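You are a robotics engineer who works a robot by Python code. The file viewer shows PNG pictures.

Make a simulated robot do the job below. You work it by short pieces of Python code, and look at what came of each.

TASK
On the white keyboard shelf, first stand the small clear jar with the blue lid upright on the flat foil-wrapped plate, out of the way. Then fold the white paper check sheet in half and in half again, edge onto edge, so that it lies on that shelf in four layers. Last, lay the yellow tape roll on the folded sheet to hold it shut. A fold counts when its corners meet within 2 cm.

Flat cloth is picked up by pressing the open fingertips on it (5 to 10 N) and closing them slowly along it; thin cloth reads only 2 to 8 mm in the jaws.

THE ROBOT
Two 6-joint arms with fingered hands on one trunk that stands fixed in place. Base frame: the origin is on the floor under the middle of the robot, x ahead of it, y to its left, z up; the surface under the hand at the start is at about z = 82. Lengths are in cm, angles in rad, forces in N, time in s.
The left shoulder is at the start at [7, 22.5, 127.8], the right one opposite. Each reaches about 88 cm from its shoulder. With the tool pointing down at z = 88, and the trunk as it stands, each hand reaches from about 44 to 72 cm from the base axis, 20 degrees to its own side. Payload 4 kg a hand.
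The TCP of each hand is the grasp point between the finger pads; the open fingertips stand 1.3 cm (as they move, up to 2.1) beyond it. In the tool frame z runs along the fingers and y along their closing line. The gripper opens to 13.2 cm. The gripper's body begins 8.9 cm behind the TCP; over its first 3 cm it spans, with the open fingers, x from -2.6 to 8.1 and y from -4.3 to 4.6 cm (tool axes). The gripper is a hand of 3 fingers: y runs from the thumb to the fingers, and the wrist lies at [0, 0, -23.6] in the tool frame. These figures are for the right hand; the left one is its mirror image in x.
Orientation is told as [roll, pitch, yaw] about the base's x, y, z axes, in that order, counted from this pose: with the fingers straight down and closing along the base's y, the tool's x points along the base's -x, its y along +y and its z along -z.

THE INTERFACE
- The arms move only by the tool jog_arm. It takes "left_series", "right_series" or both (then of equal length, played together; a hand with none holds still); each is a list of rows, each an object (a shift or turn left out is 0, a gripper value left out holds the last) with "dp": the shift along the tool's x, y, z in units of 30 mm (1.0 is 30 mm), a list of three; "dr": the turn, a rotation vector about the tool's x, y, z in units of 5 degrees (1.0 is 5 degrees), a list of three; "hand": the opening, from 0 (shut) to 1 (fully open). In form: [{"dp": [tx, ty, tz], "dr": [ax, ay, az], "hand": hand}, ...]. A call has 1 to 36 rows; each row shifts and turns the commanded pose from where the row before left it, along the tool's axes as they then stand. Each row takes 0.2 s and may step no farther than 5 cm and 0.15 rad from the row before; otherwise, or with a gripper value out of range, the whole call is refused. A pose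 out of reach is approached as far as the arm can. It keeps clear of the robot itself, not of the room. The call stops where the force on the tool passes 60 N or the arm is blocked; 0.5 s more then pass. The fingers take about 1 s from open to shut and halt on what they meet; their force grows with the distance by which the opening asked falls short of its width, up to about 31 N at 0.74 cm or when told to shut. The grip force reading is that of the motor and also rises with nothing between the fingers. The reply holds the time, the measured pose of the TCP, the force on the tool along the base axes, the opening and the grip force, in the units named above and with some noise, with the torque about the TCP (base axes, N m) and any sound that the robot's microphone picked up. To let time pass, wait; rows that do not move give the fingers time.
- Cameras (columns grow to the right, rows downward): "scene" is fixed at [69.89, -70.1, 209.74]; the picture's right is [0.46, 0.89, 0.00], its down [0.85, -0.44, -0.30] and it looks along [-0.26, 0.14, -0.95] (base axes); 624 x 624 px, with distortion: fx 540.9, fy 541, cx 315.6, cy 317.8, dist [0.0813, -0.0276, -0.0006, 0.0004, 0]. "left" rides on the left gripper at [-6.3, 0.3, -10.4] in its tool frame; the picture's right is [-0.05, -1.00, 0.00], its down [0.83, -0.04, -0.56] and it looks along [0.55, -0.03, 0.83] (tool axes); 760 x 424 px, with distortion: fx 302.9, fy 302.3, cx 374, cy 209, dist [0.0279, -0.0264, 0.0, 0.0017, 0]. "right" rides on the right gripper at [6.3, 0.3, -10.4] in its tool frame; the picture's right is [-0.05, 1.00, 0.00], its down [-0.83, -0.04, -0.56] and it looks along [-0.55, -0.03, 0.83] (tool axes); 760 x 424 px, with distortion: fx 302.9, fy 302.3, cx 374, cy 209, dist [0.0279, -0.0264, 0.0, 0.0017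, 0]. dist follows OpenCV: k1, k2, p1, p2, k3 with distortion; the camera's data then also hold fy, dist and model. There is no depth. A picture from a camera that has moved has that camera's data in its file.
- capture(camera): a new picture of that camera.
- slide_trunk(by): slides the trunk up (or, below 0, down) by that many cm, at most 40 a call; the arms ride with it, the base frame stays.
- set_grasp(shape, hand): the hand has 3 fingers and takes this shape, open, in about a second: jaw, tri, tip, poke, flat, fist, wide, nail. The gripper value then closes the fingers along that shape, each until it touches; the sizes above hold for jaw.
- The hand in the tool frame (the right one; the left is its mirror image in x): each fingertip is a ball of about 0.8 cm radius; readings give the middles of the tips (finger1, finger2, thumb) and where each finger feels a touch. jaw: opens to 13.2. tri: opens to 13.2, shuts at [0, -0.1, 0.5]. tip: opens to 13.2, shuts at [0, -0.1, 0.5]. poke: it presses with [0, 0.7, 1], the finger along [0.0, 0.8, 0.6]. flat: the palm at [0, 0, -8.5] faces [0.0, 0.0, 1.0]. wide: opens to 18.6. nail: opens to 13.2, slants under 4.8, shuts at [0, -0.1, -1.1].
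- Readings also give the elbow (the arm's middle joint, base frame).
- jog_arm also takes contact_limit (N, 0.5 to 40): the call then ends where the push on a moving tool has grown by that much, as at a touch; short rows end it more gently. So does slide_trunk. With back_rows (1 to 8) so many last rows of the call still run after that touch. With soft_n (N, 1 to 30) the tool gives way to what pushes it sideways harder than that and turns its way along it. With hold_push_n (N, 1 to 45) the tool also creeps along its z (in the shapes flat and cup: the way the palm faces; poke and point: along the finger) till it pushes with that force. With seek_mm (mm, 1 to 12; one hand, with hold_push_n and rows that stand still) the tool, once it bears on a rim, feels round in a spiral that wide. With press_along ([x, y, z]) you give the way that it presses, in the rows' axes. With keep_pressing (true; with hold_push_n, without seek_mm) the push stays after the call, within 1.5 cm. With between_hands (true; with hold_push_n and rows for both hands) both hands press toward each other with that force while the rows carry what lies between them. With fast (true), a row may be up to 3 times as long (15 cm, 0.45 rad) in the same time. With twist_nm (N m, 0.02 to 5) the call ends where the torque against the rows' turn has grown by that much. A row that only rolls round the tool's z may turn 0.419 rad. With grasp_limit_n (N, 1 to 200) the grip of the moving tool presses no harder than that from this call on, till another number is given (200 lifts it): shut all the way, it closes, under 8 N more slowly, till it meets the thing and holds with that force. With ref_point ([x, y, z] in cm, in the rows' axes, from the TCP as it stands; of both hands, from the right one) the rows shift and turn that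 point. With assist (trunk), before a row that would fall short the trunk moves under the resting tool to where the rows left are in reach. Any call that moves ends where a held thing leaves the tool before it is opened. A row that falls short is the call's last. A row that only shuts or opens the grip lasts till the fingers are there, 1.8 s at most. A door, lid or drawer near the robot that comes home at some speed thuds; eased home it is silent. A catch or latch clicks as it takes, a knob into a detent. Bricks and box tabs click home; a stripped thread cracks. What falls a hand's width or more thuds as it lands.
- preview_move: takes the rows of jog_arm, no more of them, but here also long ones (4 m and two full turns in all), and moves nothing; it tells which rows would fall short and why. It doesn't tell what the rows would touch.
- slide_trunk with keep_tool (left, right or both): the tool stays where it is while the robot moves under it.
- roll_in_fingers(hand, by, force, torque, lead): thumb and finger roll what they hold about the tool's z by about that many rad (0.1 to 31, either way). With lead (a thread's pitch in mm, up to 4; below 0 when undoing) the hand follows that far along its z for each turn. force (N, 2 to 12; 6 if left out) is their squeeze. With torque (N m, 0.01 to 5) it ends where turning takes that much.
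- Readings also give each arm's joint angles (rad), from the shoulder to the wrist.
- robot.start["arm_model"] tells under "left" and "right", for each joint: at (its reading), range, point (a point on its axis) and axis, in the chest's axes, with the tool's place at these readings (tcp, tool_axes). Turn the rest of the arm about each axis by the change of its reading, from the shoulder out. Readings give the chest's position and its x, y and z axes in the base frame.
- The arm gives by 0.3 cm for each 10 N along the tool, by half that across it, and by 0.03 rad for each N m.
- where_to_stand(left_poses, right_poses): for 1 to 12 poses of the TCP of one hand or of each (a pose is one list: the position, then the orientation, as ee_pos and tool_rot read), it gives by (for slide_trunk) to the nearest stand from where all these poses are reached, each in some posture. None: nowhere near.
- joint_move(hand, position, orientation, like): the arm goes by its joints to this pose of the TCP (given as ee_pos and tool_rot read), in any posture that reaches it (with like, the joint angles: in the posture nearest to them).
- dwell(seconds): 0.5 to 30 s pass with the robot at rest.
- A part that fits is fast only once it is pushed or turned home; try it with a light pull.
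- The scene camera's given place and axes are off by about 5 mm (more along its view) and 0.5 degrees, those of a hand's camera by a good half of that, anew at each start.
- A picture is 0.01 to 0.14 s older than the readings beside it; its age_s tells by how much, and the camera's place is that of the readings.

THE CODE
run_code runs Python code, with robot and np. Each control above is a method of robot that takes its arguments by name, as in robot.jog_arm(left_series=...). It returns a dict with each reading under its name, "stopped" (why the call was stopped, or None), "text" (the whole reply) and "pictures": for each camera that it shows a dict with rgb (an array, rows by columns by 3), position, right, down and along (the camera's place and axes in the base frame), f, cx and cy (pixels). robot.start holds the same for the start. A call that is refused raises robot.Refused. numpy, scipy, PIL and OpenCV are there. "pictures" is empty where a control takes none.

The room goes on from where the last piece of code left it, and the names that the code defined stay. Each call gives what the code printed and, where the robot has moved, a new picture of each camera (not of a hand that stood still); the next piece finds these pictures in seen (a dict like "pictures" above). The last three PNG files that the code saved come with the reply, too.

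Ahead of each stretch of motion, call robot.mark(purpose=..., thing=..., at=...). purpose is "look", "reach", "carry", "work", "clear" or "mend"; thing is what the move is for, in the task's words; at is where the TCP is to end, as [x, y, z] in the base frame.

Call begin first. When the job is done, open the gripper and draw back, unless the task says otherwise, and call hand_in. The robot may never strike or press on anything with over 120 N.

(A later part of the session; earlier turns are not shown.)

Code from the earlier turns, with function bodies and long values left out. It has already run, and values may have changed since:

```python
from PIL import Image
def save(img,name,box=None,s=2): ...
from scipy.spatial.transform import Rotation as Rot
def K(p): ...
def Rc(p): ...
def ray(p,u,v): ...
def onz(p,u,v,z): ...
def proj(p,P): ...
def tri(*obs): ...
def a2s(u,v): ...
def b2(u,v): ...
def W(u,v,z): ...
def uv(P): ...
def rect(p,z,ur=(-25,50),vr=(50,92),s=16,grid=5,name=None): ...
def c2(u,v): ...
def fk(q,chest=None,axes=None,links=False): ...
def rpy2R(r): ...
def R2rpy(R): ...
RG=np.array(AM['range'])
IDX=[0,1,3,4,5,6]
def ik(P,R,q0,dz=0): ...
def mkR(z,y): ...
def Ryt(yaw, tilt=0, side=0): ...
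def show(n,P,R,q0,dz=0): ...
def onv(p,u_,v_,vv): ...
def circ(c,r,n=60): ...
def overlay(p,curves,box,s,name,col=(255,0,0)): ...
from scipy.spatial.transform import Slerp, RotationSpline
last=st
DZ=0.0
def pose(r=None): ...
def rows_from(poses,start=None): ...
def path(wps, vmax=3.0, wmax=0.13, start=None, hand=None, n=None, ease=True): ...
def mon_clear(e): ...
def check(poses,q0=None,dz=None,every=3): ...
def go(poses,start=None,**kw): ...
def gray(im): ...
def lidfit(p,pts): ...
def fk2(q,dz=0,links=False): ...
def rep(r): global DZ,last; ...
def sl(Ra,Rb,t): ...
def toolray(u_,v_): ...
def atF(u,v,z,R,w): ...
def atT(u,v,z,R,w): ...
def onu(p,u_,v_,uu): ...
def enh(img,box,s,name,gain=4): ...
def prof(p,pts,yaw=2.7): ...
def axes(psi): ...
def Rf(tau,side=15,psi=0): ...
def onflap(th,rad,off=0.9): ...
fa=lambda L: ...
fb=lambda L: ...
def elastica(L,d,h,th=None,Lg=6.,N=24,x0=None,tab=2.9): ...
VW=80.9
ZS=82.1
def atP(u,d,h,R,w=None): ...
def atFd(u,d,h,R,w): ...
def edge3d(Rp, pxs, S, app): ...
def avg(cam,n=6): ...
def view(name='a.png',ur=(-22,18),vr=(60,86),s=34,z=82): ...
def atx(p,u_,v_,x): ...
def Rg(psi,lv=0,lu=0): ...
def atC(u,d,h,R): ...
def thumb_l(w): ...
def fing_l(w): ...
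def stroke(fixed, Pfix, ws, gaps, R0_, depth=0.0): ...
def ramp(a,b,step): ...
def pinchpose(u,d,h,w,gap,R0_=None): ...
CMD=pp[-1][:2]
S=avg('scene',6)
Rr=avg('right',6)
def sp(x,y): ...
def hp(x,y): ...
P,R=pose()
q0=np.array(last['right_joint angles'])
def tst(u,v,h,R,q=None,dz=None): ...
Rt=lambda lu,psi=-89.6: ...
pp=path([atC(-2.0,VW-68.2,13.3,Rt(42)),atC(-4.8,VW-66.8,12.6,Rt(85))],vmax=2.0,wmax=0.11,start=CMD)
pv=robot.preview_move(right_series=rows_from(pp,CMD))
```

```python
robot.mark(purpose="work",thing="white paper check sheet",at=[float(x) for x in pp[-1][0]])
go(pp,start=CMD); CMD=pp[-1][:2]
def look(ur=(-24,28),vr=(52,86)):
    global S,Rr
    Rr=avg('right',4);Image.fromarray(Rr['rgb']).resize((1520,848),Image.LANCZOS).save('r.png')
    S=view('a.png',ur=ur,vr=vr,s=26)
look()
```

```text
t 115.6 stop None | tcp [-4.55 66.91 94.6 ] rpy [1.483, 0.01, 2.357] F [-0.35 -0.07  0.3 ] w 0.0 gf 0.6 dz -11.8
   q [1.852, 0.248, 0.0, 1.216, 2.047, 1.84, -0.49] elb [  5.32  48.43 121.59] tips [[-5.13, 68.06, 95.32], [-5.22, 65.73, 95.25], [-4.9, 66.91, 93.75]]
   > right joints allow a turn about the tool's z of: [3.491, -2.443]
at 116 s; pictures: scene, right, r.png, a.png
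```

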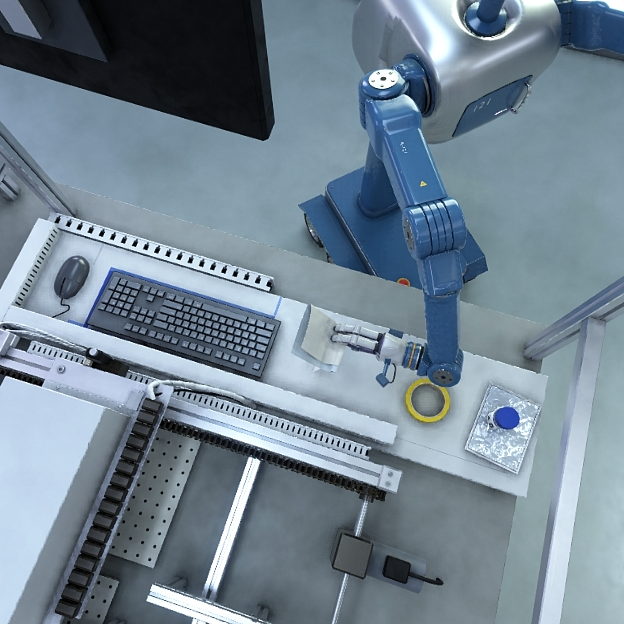

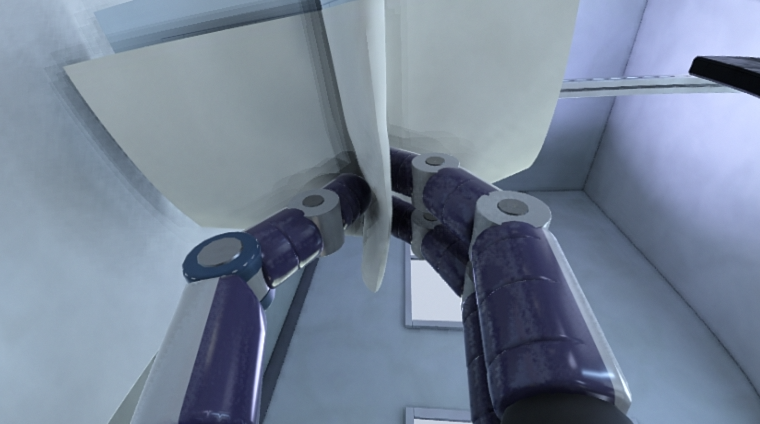

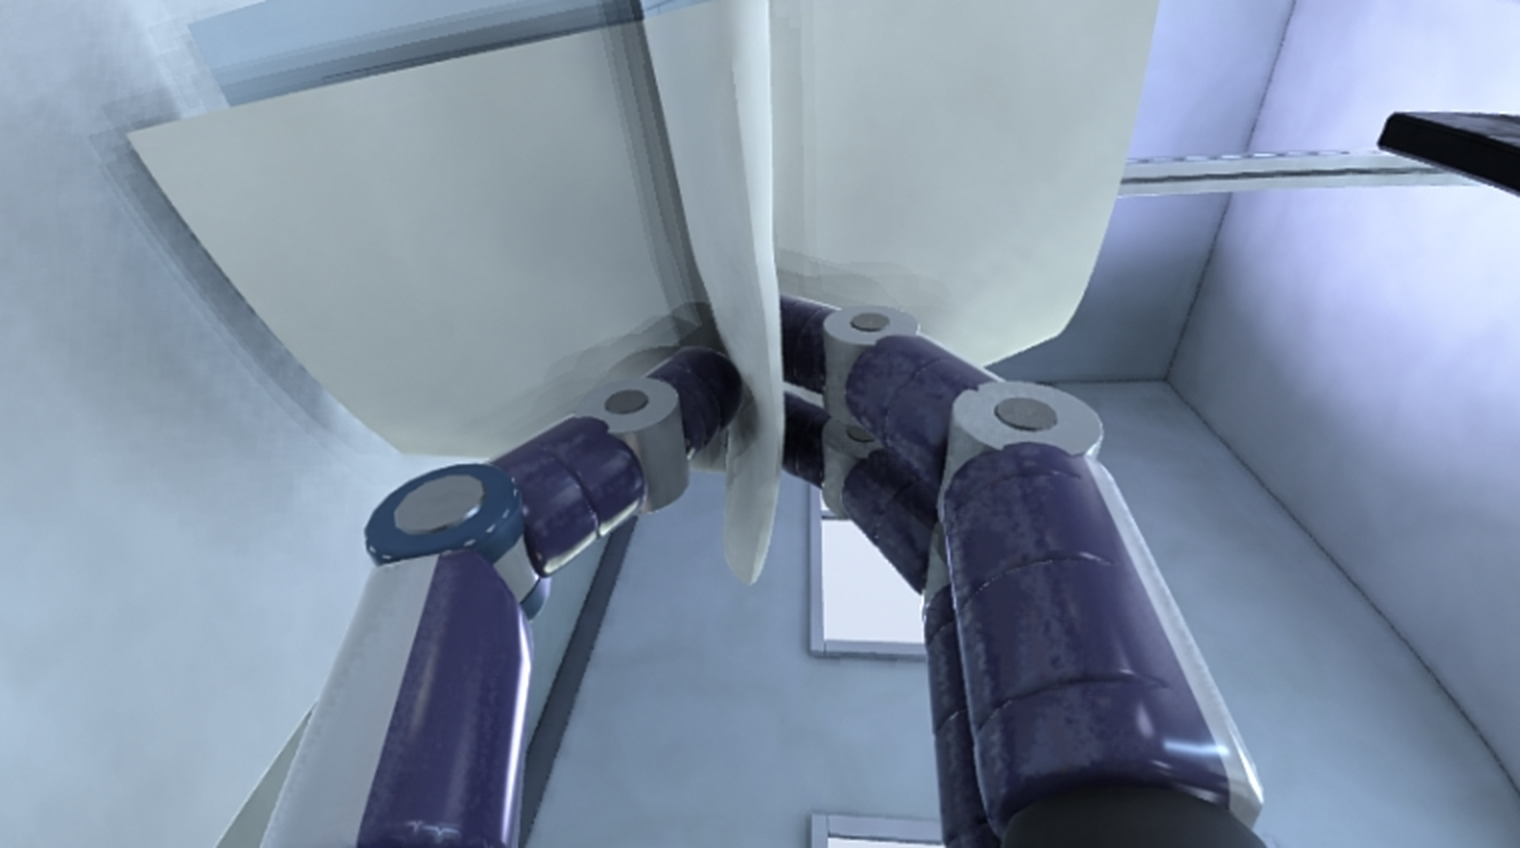

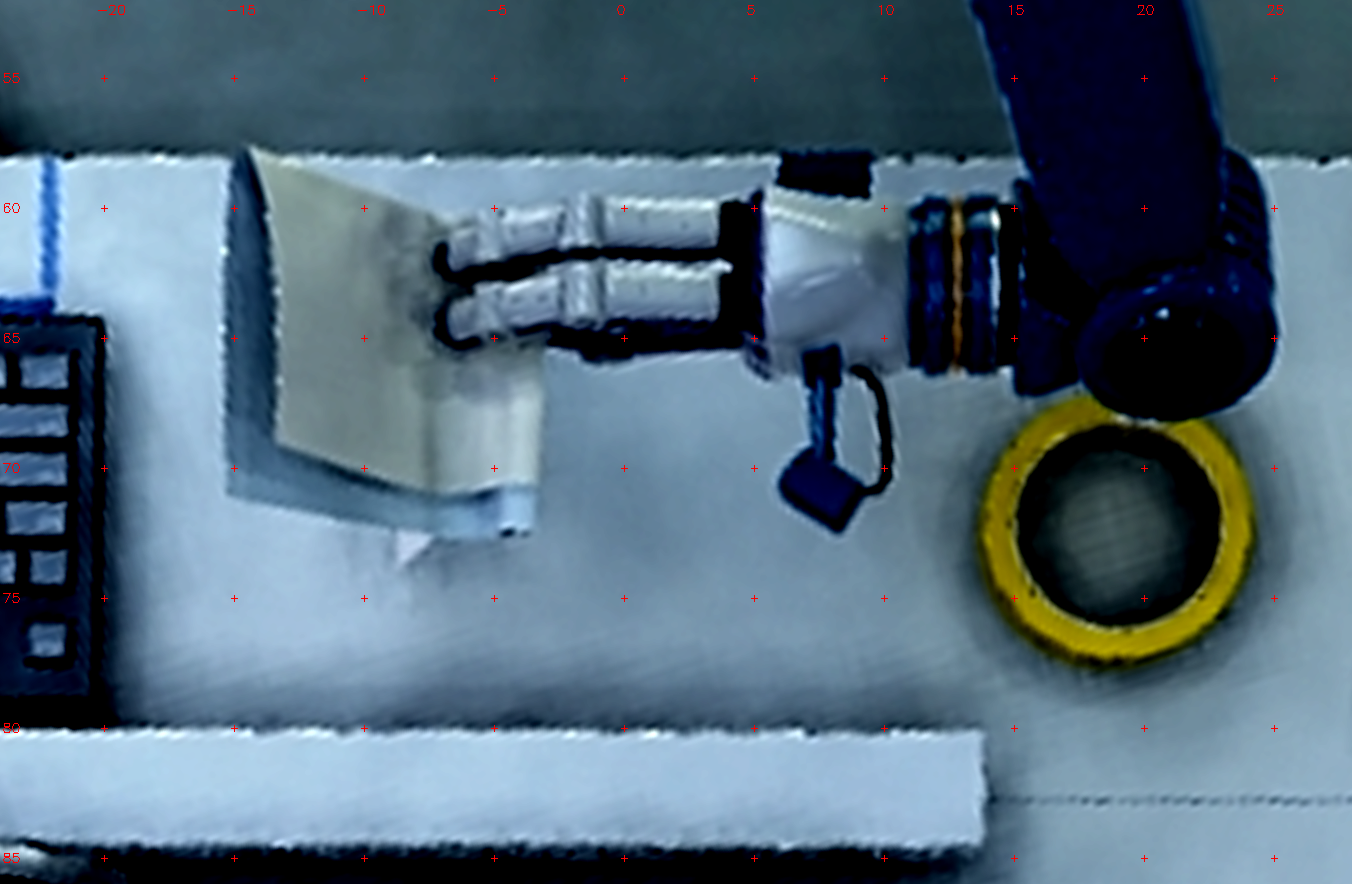

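```python
def fromrect(x,y,ur0=-24,vr0=52,s=26,z=82): return proj(S,W(ur0+x/s,vr0+y/s,z))[0]
P,R=pose()
for n,a,b in [('lowT',(400,568),(128,133)),('lowB',(400,568),(189,25)),('upNear',(248,147),(1062,333))]:
    X,e=tri((S,*fromrect(*a)),(Rr,*hp(*b)));print(n,uv(X),e,'tool',(R.T@(X-P)).round(2))
for b in [(128,133),(189,25),(400,453)]:
    print(b,[uv(onz(Rr,*hp(*b),z)).round(1).tolist() for z in (82.5,83,83.5,84,85)])
rect(S,82,ur=(-18,2),vr=(56,78),s=50,name='a.png');
```

```text
lowT [-8.94 72.49 78.82] [0.73, 0.73] tool [  5.43 -15.39   5.76]
lowB [-8.61 73.87 82.36] [0.06, 0.06] tool [  6.83 -11.9    5.12]
upNear [-12.04  64.46 103.25] [0.09, 0.09] tool [-2.37  9.3   6.7 ]
(128, 133) [[-5.9, 72.1, 82.5], [-5.5, 72.1, 83.0], [-5.1, 72.1, 83.5], [-4.6, 72.2, 84.0], [-3.7, 72.3, 85.0]]
(189, 25) [[-8.5, 73.8, 82.5], [-8.0, 73.8, 83.0], [-7.4, 73.7, 83.5], [-6.9, 73.7, 84.0], [-5.8, 73.7, 85.0]]
(400, 453) [[-8.9, 62.1, 82.5], [-8.3, 62.5, 83.0], [-7.8, 62.9, 83.5], [-7.2, 63.3, 84.0], [-6.1, 64.2, 85.0]]
at 116 s; pictures: a.png
```

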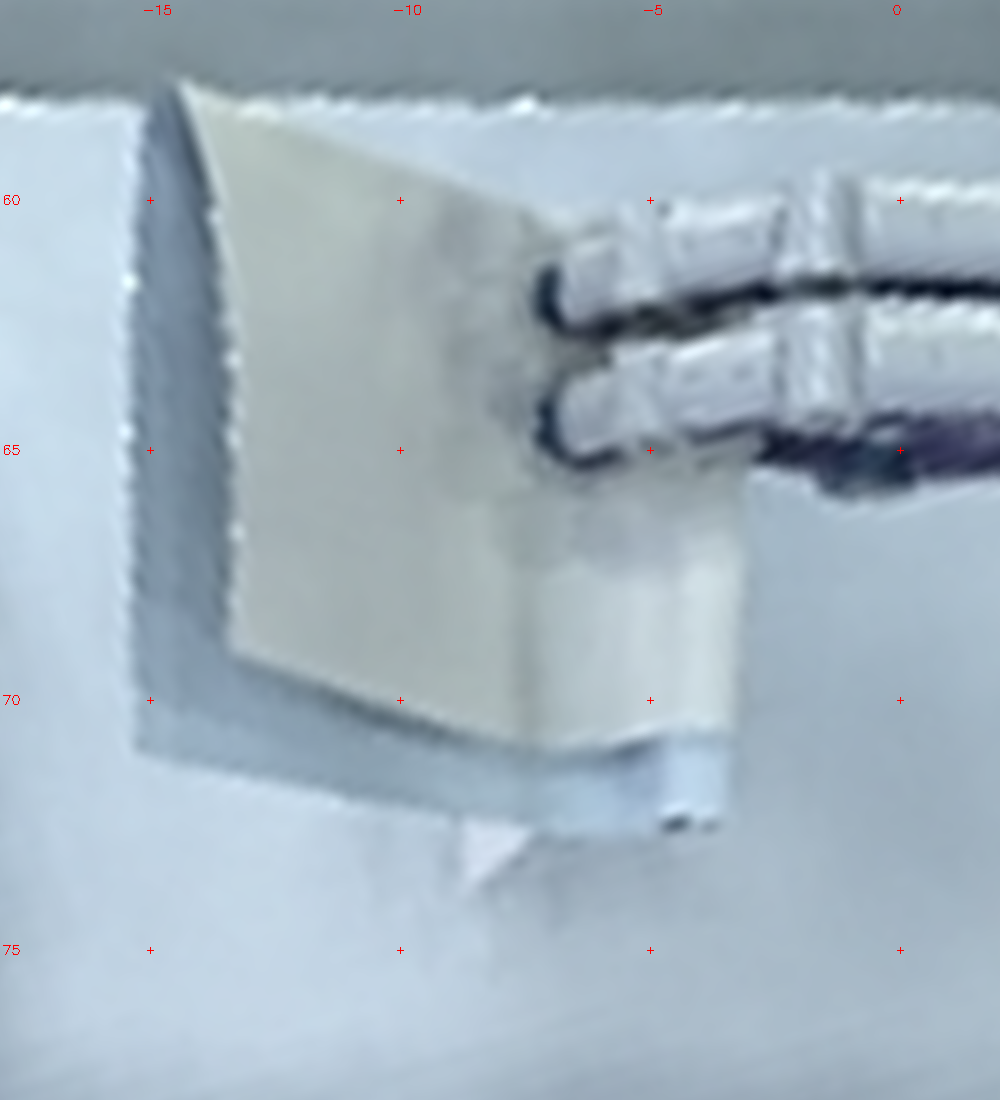

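```python
d0=VW-66.8
wps=[atC(-2.8,d0,11.8,Rt(86)),atC(1.2,d0,10.4,Rt(80)),atC(4.4,d0,7.7,Rt(60)),atC(4.7,d0,4.5,Rt(32)),atC(4.3,d0,2.0,Rt(3))]
pp=path(wps,vmax=1.1,wmax=0.10,start=CMD)
check(pp,None,None,3)
robot.mark(purpose="work",thing="white paper check sheet",at=[float(x) for x in pp[-1][0]])
go(pp,start=CMD); CMD=pp[-1][:2]
look()
```

```text
0 [-4.02 66.8  94.6 ] e0.00 [ 1.83  0.23  1.19  2.06  1.85 -0.51] elb [  7.  50. 121.] wr [20. 67. 97.] mon 34.3
3 [-1.29 66.8  93.58] e0.00 [ 1.77  0.18  1.07  2.11  1.88 -0.55] elb [  9.  49. 119.] wr [22. 67. 96.] mon 36.6
6 [ 1.76 66.8  92.52] e0.00 [ 1.75  0.13  0.98  2.18  1.86 -0.58] elb [ 10.  48. 118.] wr [25. 67. 97.] mon 38.0
9 [ 4.42 66.8  90.69] e0.00 [ 1.84  0.13  1.02  2.32  1.69 -0.58] elb [ 10.  48. 121.] wr [ 26.  67. 101.] mon 36.8
12 [ 4.89 66.8  88.68] e0.00 [ 1.99  0.19  1.22  2.41  1.41 -0.56] elb [  8.  48. 126.] wr [ 23.  67. 104.] mon 32.7
15 [ 4.94 66.8  86.92] e0.00 [ 2.14  0.32  1.41  2.43  1.12 -0.57] elb [  3.  49. 129.] wr [ 17.  67. 107.] mon 27.1
18 [ 4.68 66.8  85.42] e0.00 [ 2.28  0.52  1.58  2.39  0.87 -0.61] elb [ -4.  50. 131.] wr [ 11.  67. 108.] mon 19.9
21 [ 4.32 66.8  84.55] e0.00 [ 2.36  0.7   1.67  2.32  0.74 -0.65] elb [-10.  51. 131.] wr [  6.  67. 108.] mon 14.2
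rows 22 max err 0.00 max joint step 0.10 monitor 14.2
t 120.3 stop None | tcp [ 4.07 66.95 84.42] rpy [0.048, -0.003, 2.352] F [-0.49 -0.21  0.5 ] w 0.0 gf 0.5 dz -11.8
   q [2.368, 0.712, 0.0, 1.667, 2.316, 0.747, -0.653] elb [-12.2   49.39 131.26] tips [[3.28, 68.1, 83.94], [3.33, 65.77, 83.86], [4.87, 66.94, 83.96]]
   > right joints allow a turn about the tool's z of: [3.665, -2.269]
at 120 s; pictures: scene, right, r.png, a.png
```

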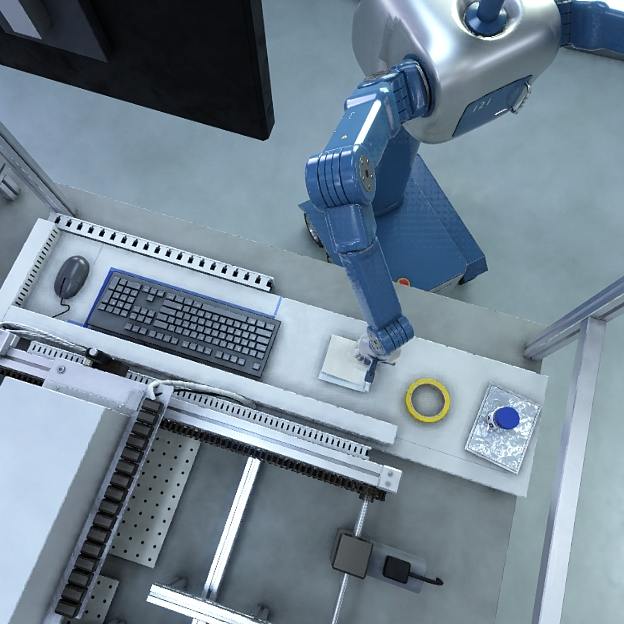

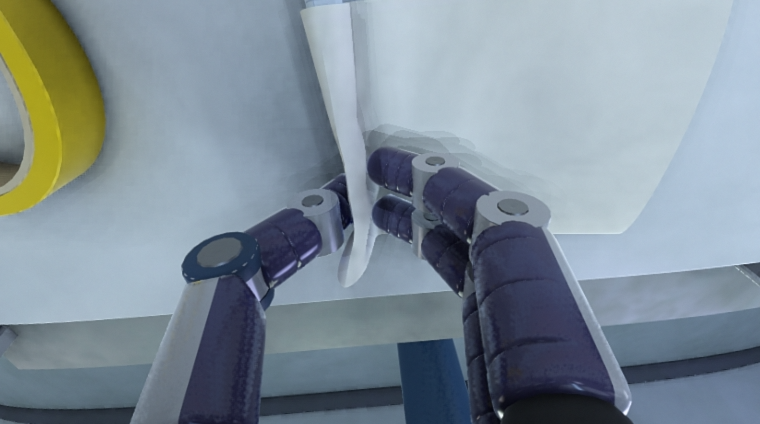

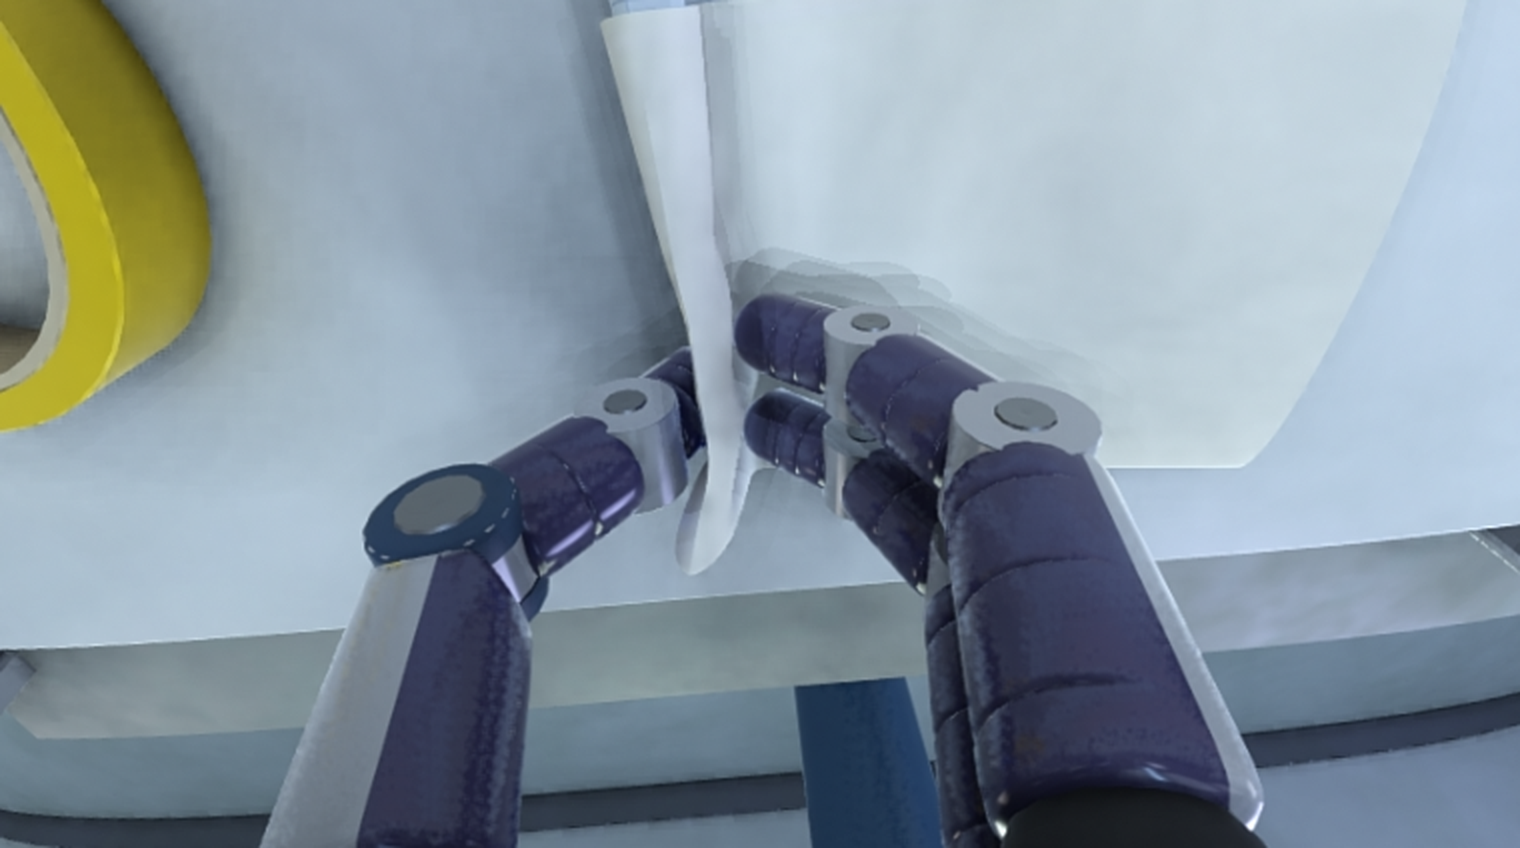

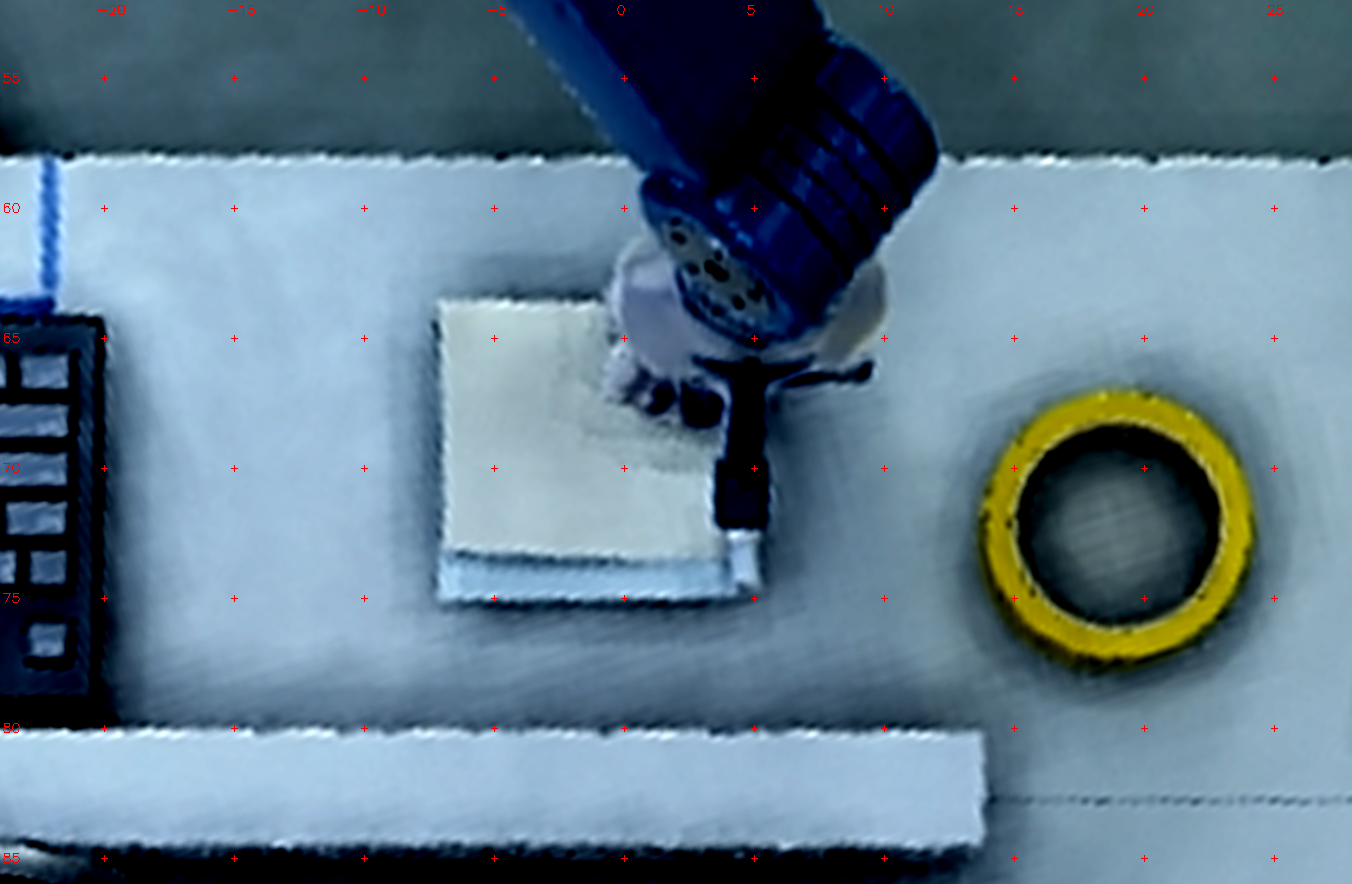

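```python
P0,R0c=CMD
f0=uv(P0+R0c@fing_l(0.3));print(f0)
R5=Rt(5)
pp=[]
for w,dh,du in [(0.9,0,0),(1.9,0,0),(3.0,0.05,0),(3.9,0.3,0),(4.2,0.9,0),(4.2,1.7,-0.1),(4.2,2.5,-0.3),(4.2,3.1,-0.6),(4.2,3.45,-0.9),(4.2,3.55,-1.05)]:
    pp.append(atF(f0[0]+du,f0[1],f0[2]+dh,R0c,w))
check(pp,None,None,3)
robot.mark(purpose="work",thing="white paper check sheet",at=[float(x) for x in pp[-1][0]])
go(pp,start=CMD); CMD=pp[-1][:2]
look()
```

```text
[ 3.35 66.79 84.1 ]
0 [ 4.62 66.8  84.53] e0.00 [ 2.36  0.69  1.66  2.34  0.74 -0.65] elb [-10.  51. 131.] wr [  6.  67. 108.] mon 14.5
3 [ 6.12 66.81 84.76] e0.00 [ 2.33  0.63  1.64  2.41  0.73 -0.68] elb [ -8.  51. 131.] wr [  7.  67. 108.] mon 16.2
6 [ 5.97 66.81 86.95] e0.00 [ 2.4   0.65  1.65  2.39  0.78 -0.67] elb [ -9.  50. 132.] wr [  7.  67. 111.] mon 14.8
9 [ 5.22 66.81 88.  ] e0.00 [ 2.44  0.68  1.67  2.35  0.81 -0.66] elb [-10.  50. 133.] wr [  6.  67. 112.] mon 13.3
rows 10 max err 0.00 max joint step 0.03 monitor 13.3
t 122.7 stop None | tcp [ 4.99 66.84 87.79] rpy [0.052, -0.005, 2.354] F [-0.57  0.71  0.1 ] w 4.13 gf 0.2 dz -11.8
   q [2.442, 0.691, 0.0, 1.672, 2.347, 0.819, -0.661] elb [-12.57  48.3  133.21] tips [[2.06, 68.08, 87.51], [2.14, 65.58, 87.45], [7.92, 66.84, 87.22]]
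   > right joints allow a turn about the tool's z of: [3.665, -2.269]
at 123 s; pictures: scene, right, r.png, a.png
```

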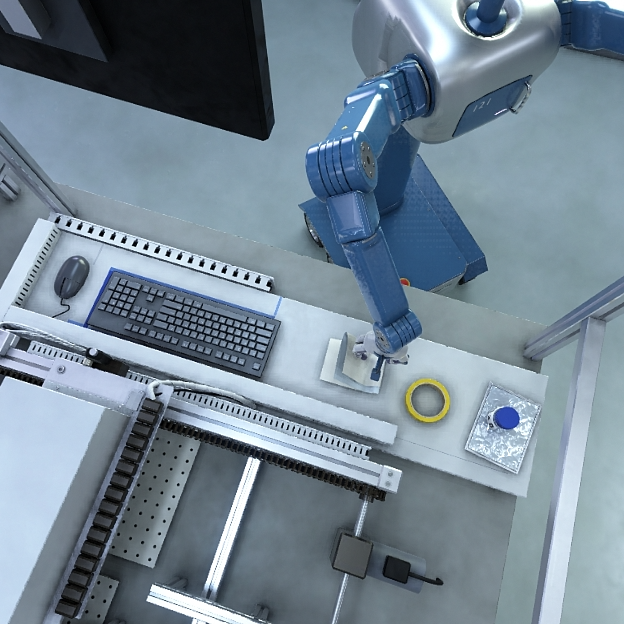

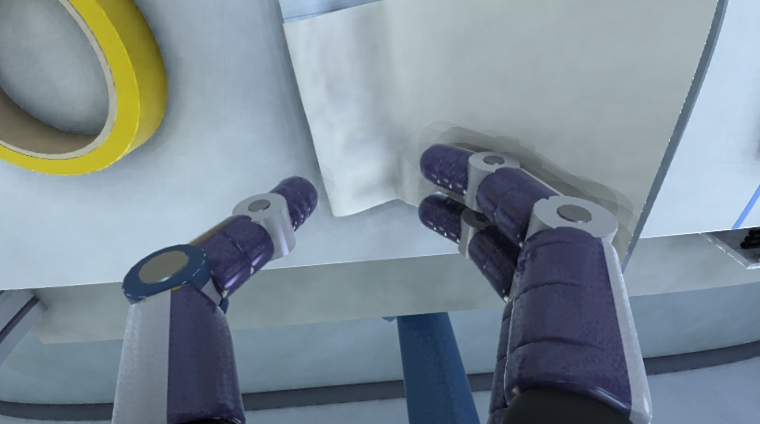

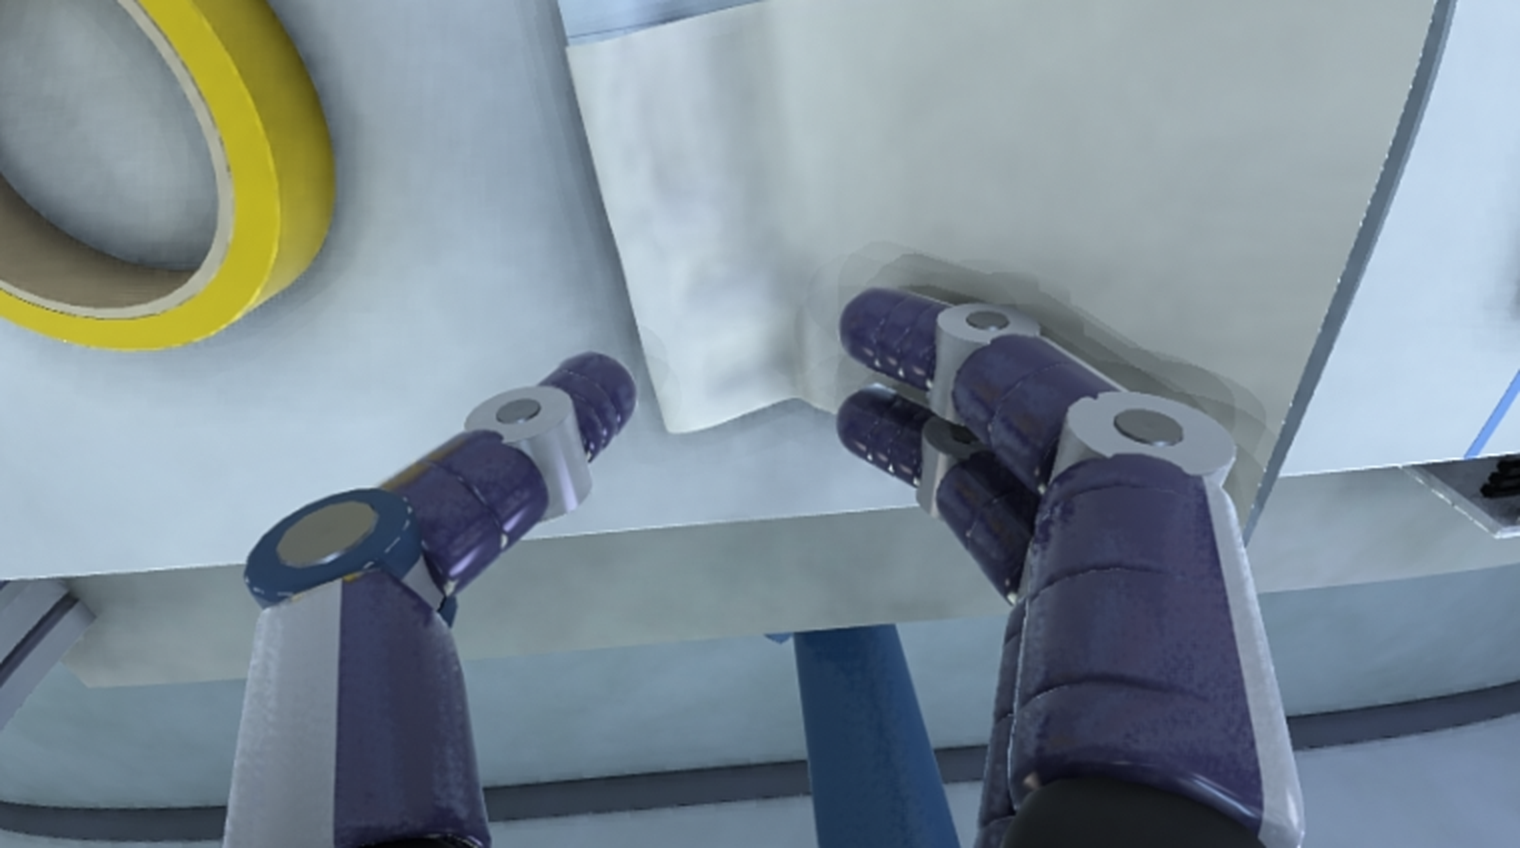

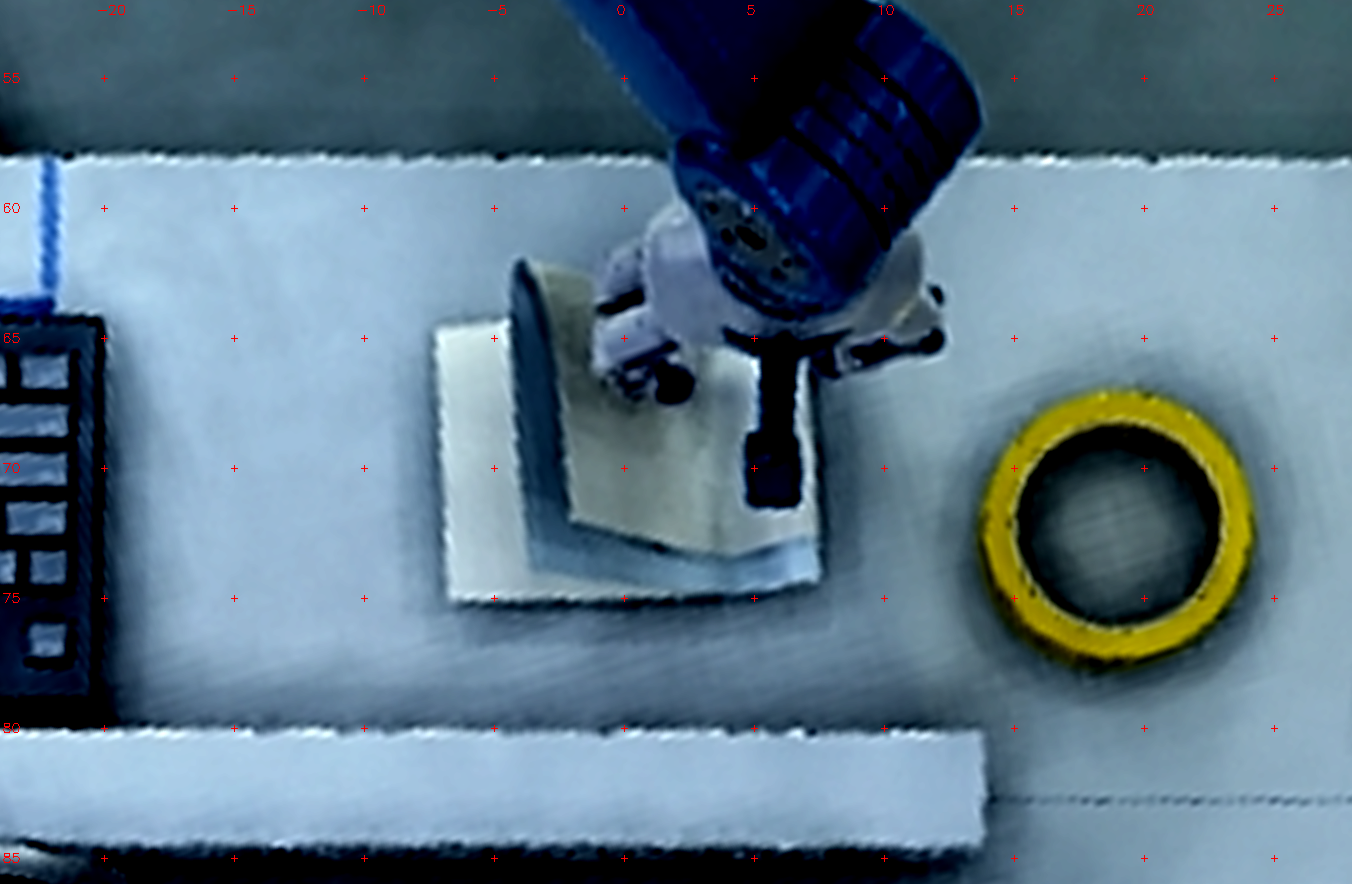

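```python
S=avg('scene',8);Rr=avg('right',6)
im=rect(S,82,ur=(-10,12),vr=(58,78),s=56);Image.fromarray(np.clip((im.astype(float)-100)*1.7,0,255).astype(np.uint8)).save('a.png')
Image.fromarray(np.clip((Rr['rgb'][0:260,240:500].astype(float)-150)*3.2,0,255).astype(np.uint8)).resize((1040,1040),Image.BICUBIC).save('r.png')
for n,a,b in [('apexT',(812,537),(567,46)),('valleyT',(725,556),(775,-2))]:
    X,e=tri((S,*fromrect(*a)),(Rr,*hp(*b)));print(n,uv(X),e)
for b in [(567,46),(672,432),(800,398)]:
    print(b,[uv(onz(Rr,*hp(*b),z)).round(1).tolist() for z in (83,84,84.5,85,86)])
```

```text
apexT [ 7.41 73.06 85.51] [0.49, 0.49]
valleyT [ 3.86 73.3  81.66] [0.04, 0.04]
(567, 46) [[8.3, 72.7, 83.0], [8.1, 72.7, 84.0], [8.0, 72.7, 84.5], [7.9, 72.7, 85.0], [7.7, 72.8, 86.0]]
(672, 432) [[7.4, 62.7, 83.0], [7.2, 63.4, 84.0], [7.2, 63.7, 84.5], [7.1, 64.1, 85.0], [6.9, 64.8, 86.0]]
(800, 398) [[3.5, 63.6, 83.0], [3.6, 64.2, 84.0], [3.7, 64.5, 84.5], [3.7, 64.9, 85.0], [3.8, 65.5, 86.0]]
at 123 s; pictures: a.png, r.png
```

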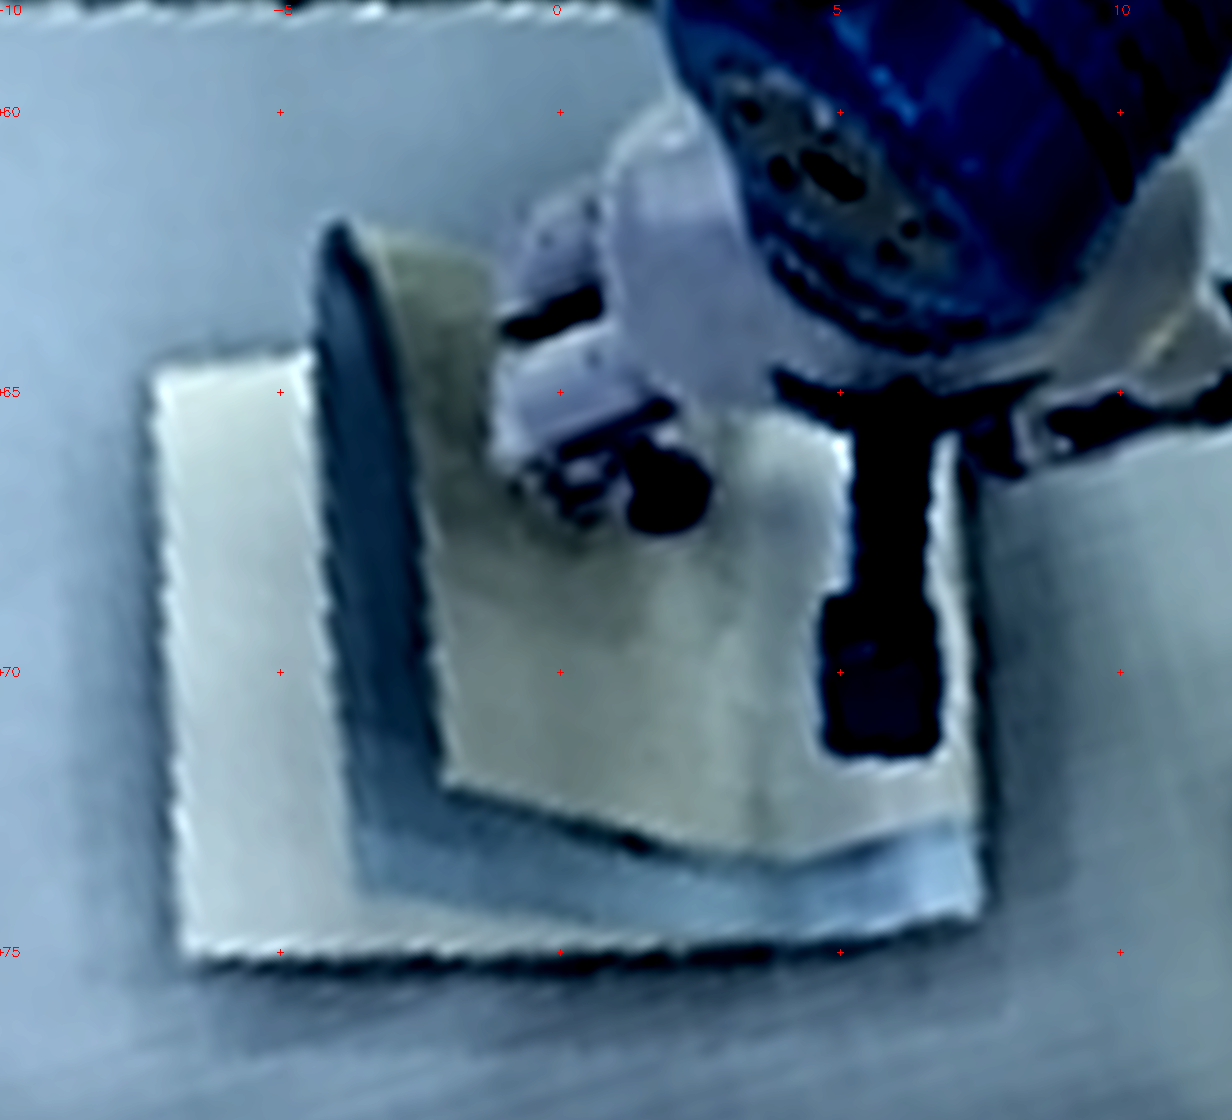

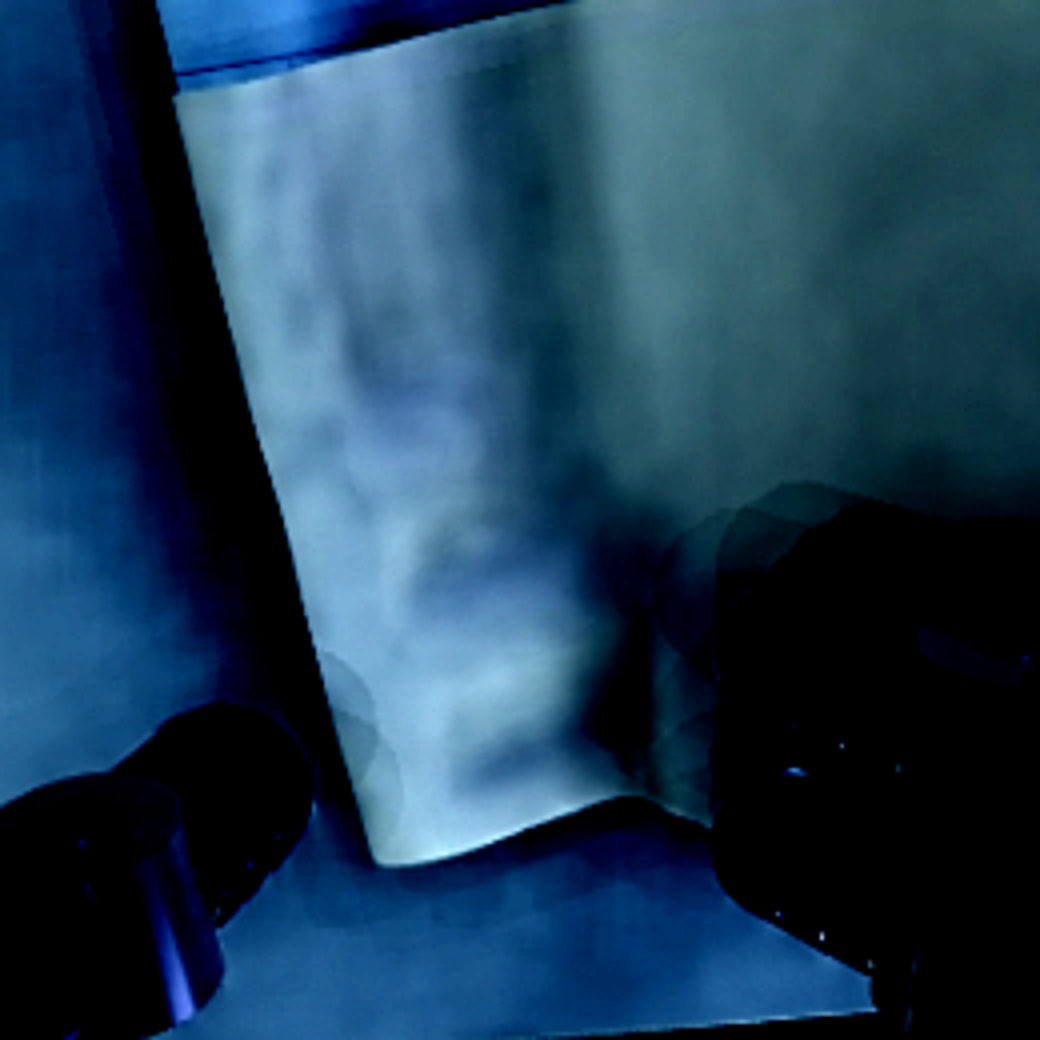

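```python
R1=Rt(0.5,-88)
def two(uf,ut,v,h,R):
    w=ut-uf-1.72
    return (W((uf+ut)/2,v,ZS+h)-R@((thumb_l(w)+fing_l(w))/2),R,w/13.2)
Rm=Slerp([0,1],Rot.from_matrix([CMD[1],R1]))
tab=[(2.0,7.9,66.95,5.4,.15),(1.6,7.5,67.2,5.15,.4),(1.15,7.1,67.5,4.7,.7),(0.75,6.9,67.75,4.1,1),(0.35,6.95,67.8,3.45,1),(0.05,7.2,67.8,2.8,1),(-0.2,7.45,67.8,2.2,1),(-0.35,7.6,67.8,1.7,1),(-0.43,7.68,67.8,1.3,1),(-0.48,7.72,67.8,1.05,1),(-0.5,7.74,67.8,0.9,1)]
pp=[two(a,b,v,h,Rm(t).as_matrix()) for a,b,v,h,t in tab]
check(pp,None,None,3)
robot.mark(purpose="work",thing="white paper check sheet",at=[float(x) for x in pp[-1][0]])
go(pp,start=CMD); CMD=pp[-1][:2]
look()
```

```text
0 [ 4.91 66.95 87.97] e0.00 [ 2.45  0.7   1.67  2.34  0.82 -0.65] elb [-11.  50. 133.] wr [  6.  67. 112.] mon 12.8
3 [ 3.77 67.75 86.67] e0.00 [ 2.44  0.77  1.66  2.3   0.79 -0.66] elb [-13.  51. 131.] wr [  4.  68. 110.] mon 11.5
6 [ 3.57 67.8  84.77] e0.00 [ 2.39  0.77  1.65  2.31  0.75 -0.67] elb [-12.  51. 130.] wr [  4.  68. 108.] mon 12.4
9 [ 3.56 67.8  83.62] e0.00 [ 2.35  0.76  1.64  2.32  0.72 -0.67] elb [-12.  52. 130.] wr [  4.  68. 107.] mon 13.2
10 [ 3.56 67.8  83.47] e0.00 [ 2.35  0.76  1.64  2.32  0.72 -0.67] elb [-12.  52. 130.] wr [  4.  68. 107.] mon 13.3
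rows 11 max err 0.00 max joint step 0.03 monitor 11.5
t 125.3 stop None | tcp [ 3.44 67.96 83.43] rpy [0.016, -0.005, 2.329] F [1.27 0.42 3.9 ] w 6.55 gf 0.2 dz -11.8
   q [2.347, 0.759, 0.0, 1.63, 2.33, 0.73, -0.691] elb [-13.15  49.66 130.08] tips [[-0.68, 69.02, 83.0], [-0.5, 66.63, 83.01], [7.63, 68.01, 82.97]]
   > right joints allow a turn about the tool's z of: [3.665, -2.094]
at 126 s; pictures: scene, right, r.png, a.png
```

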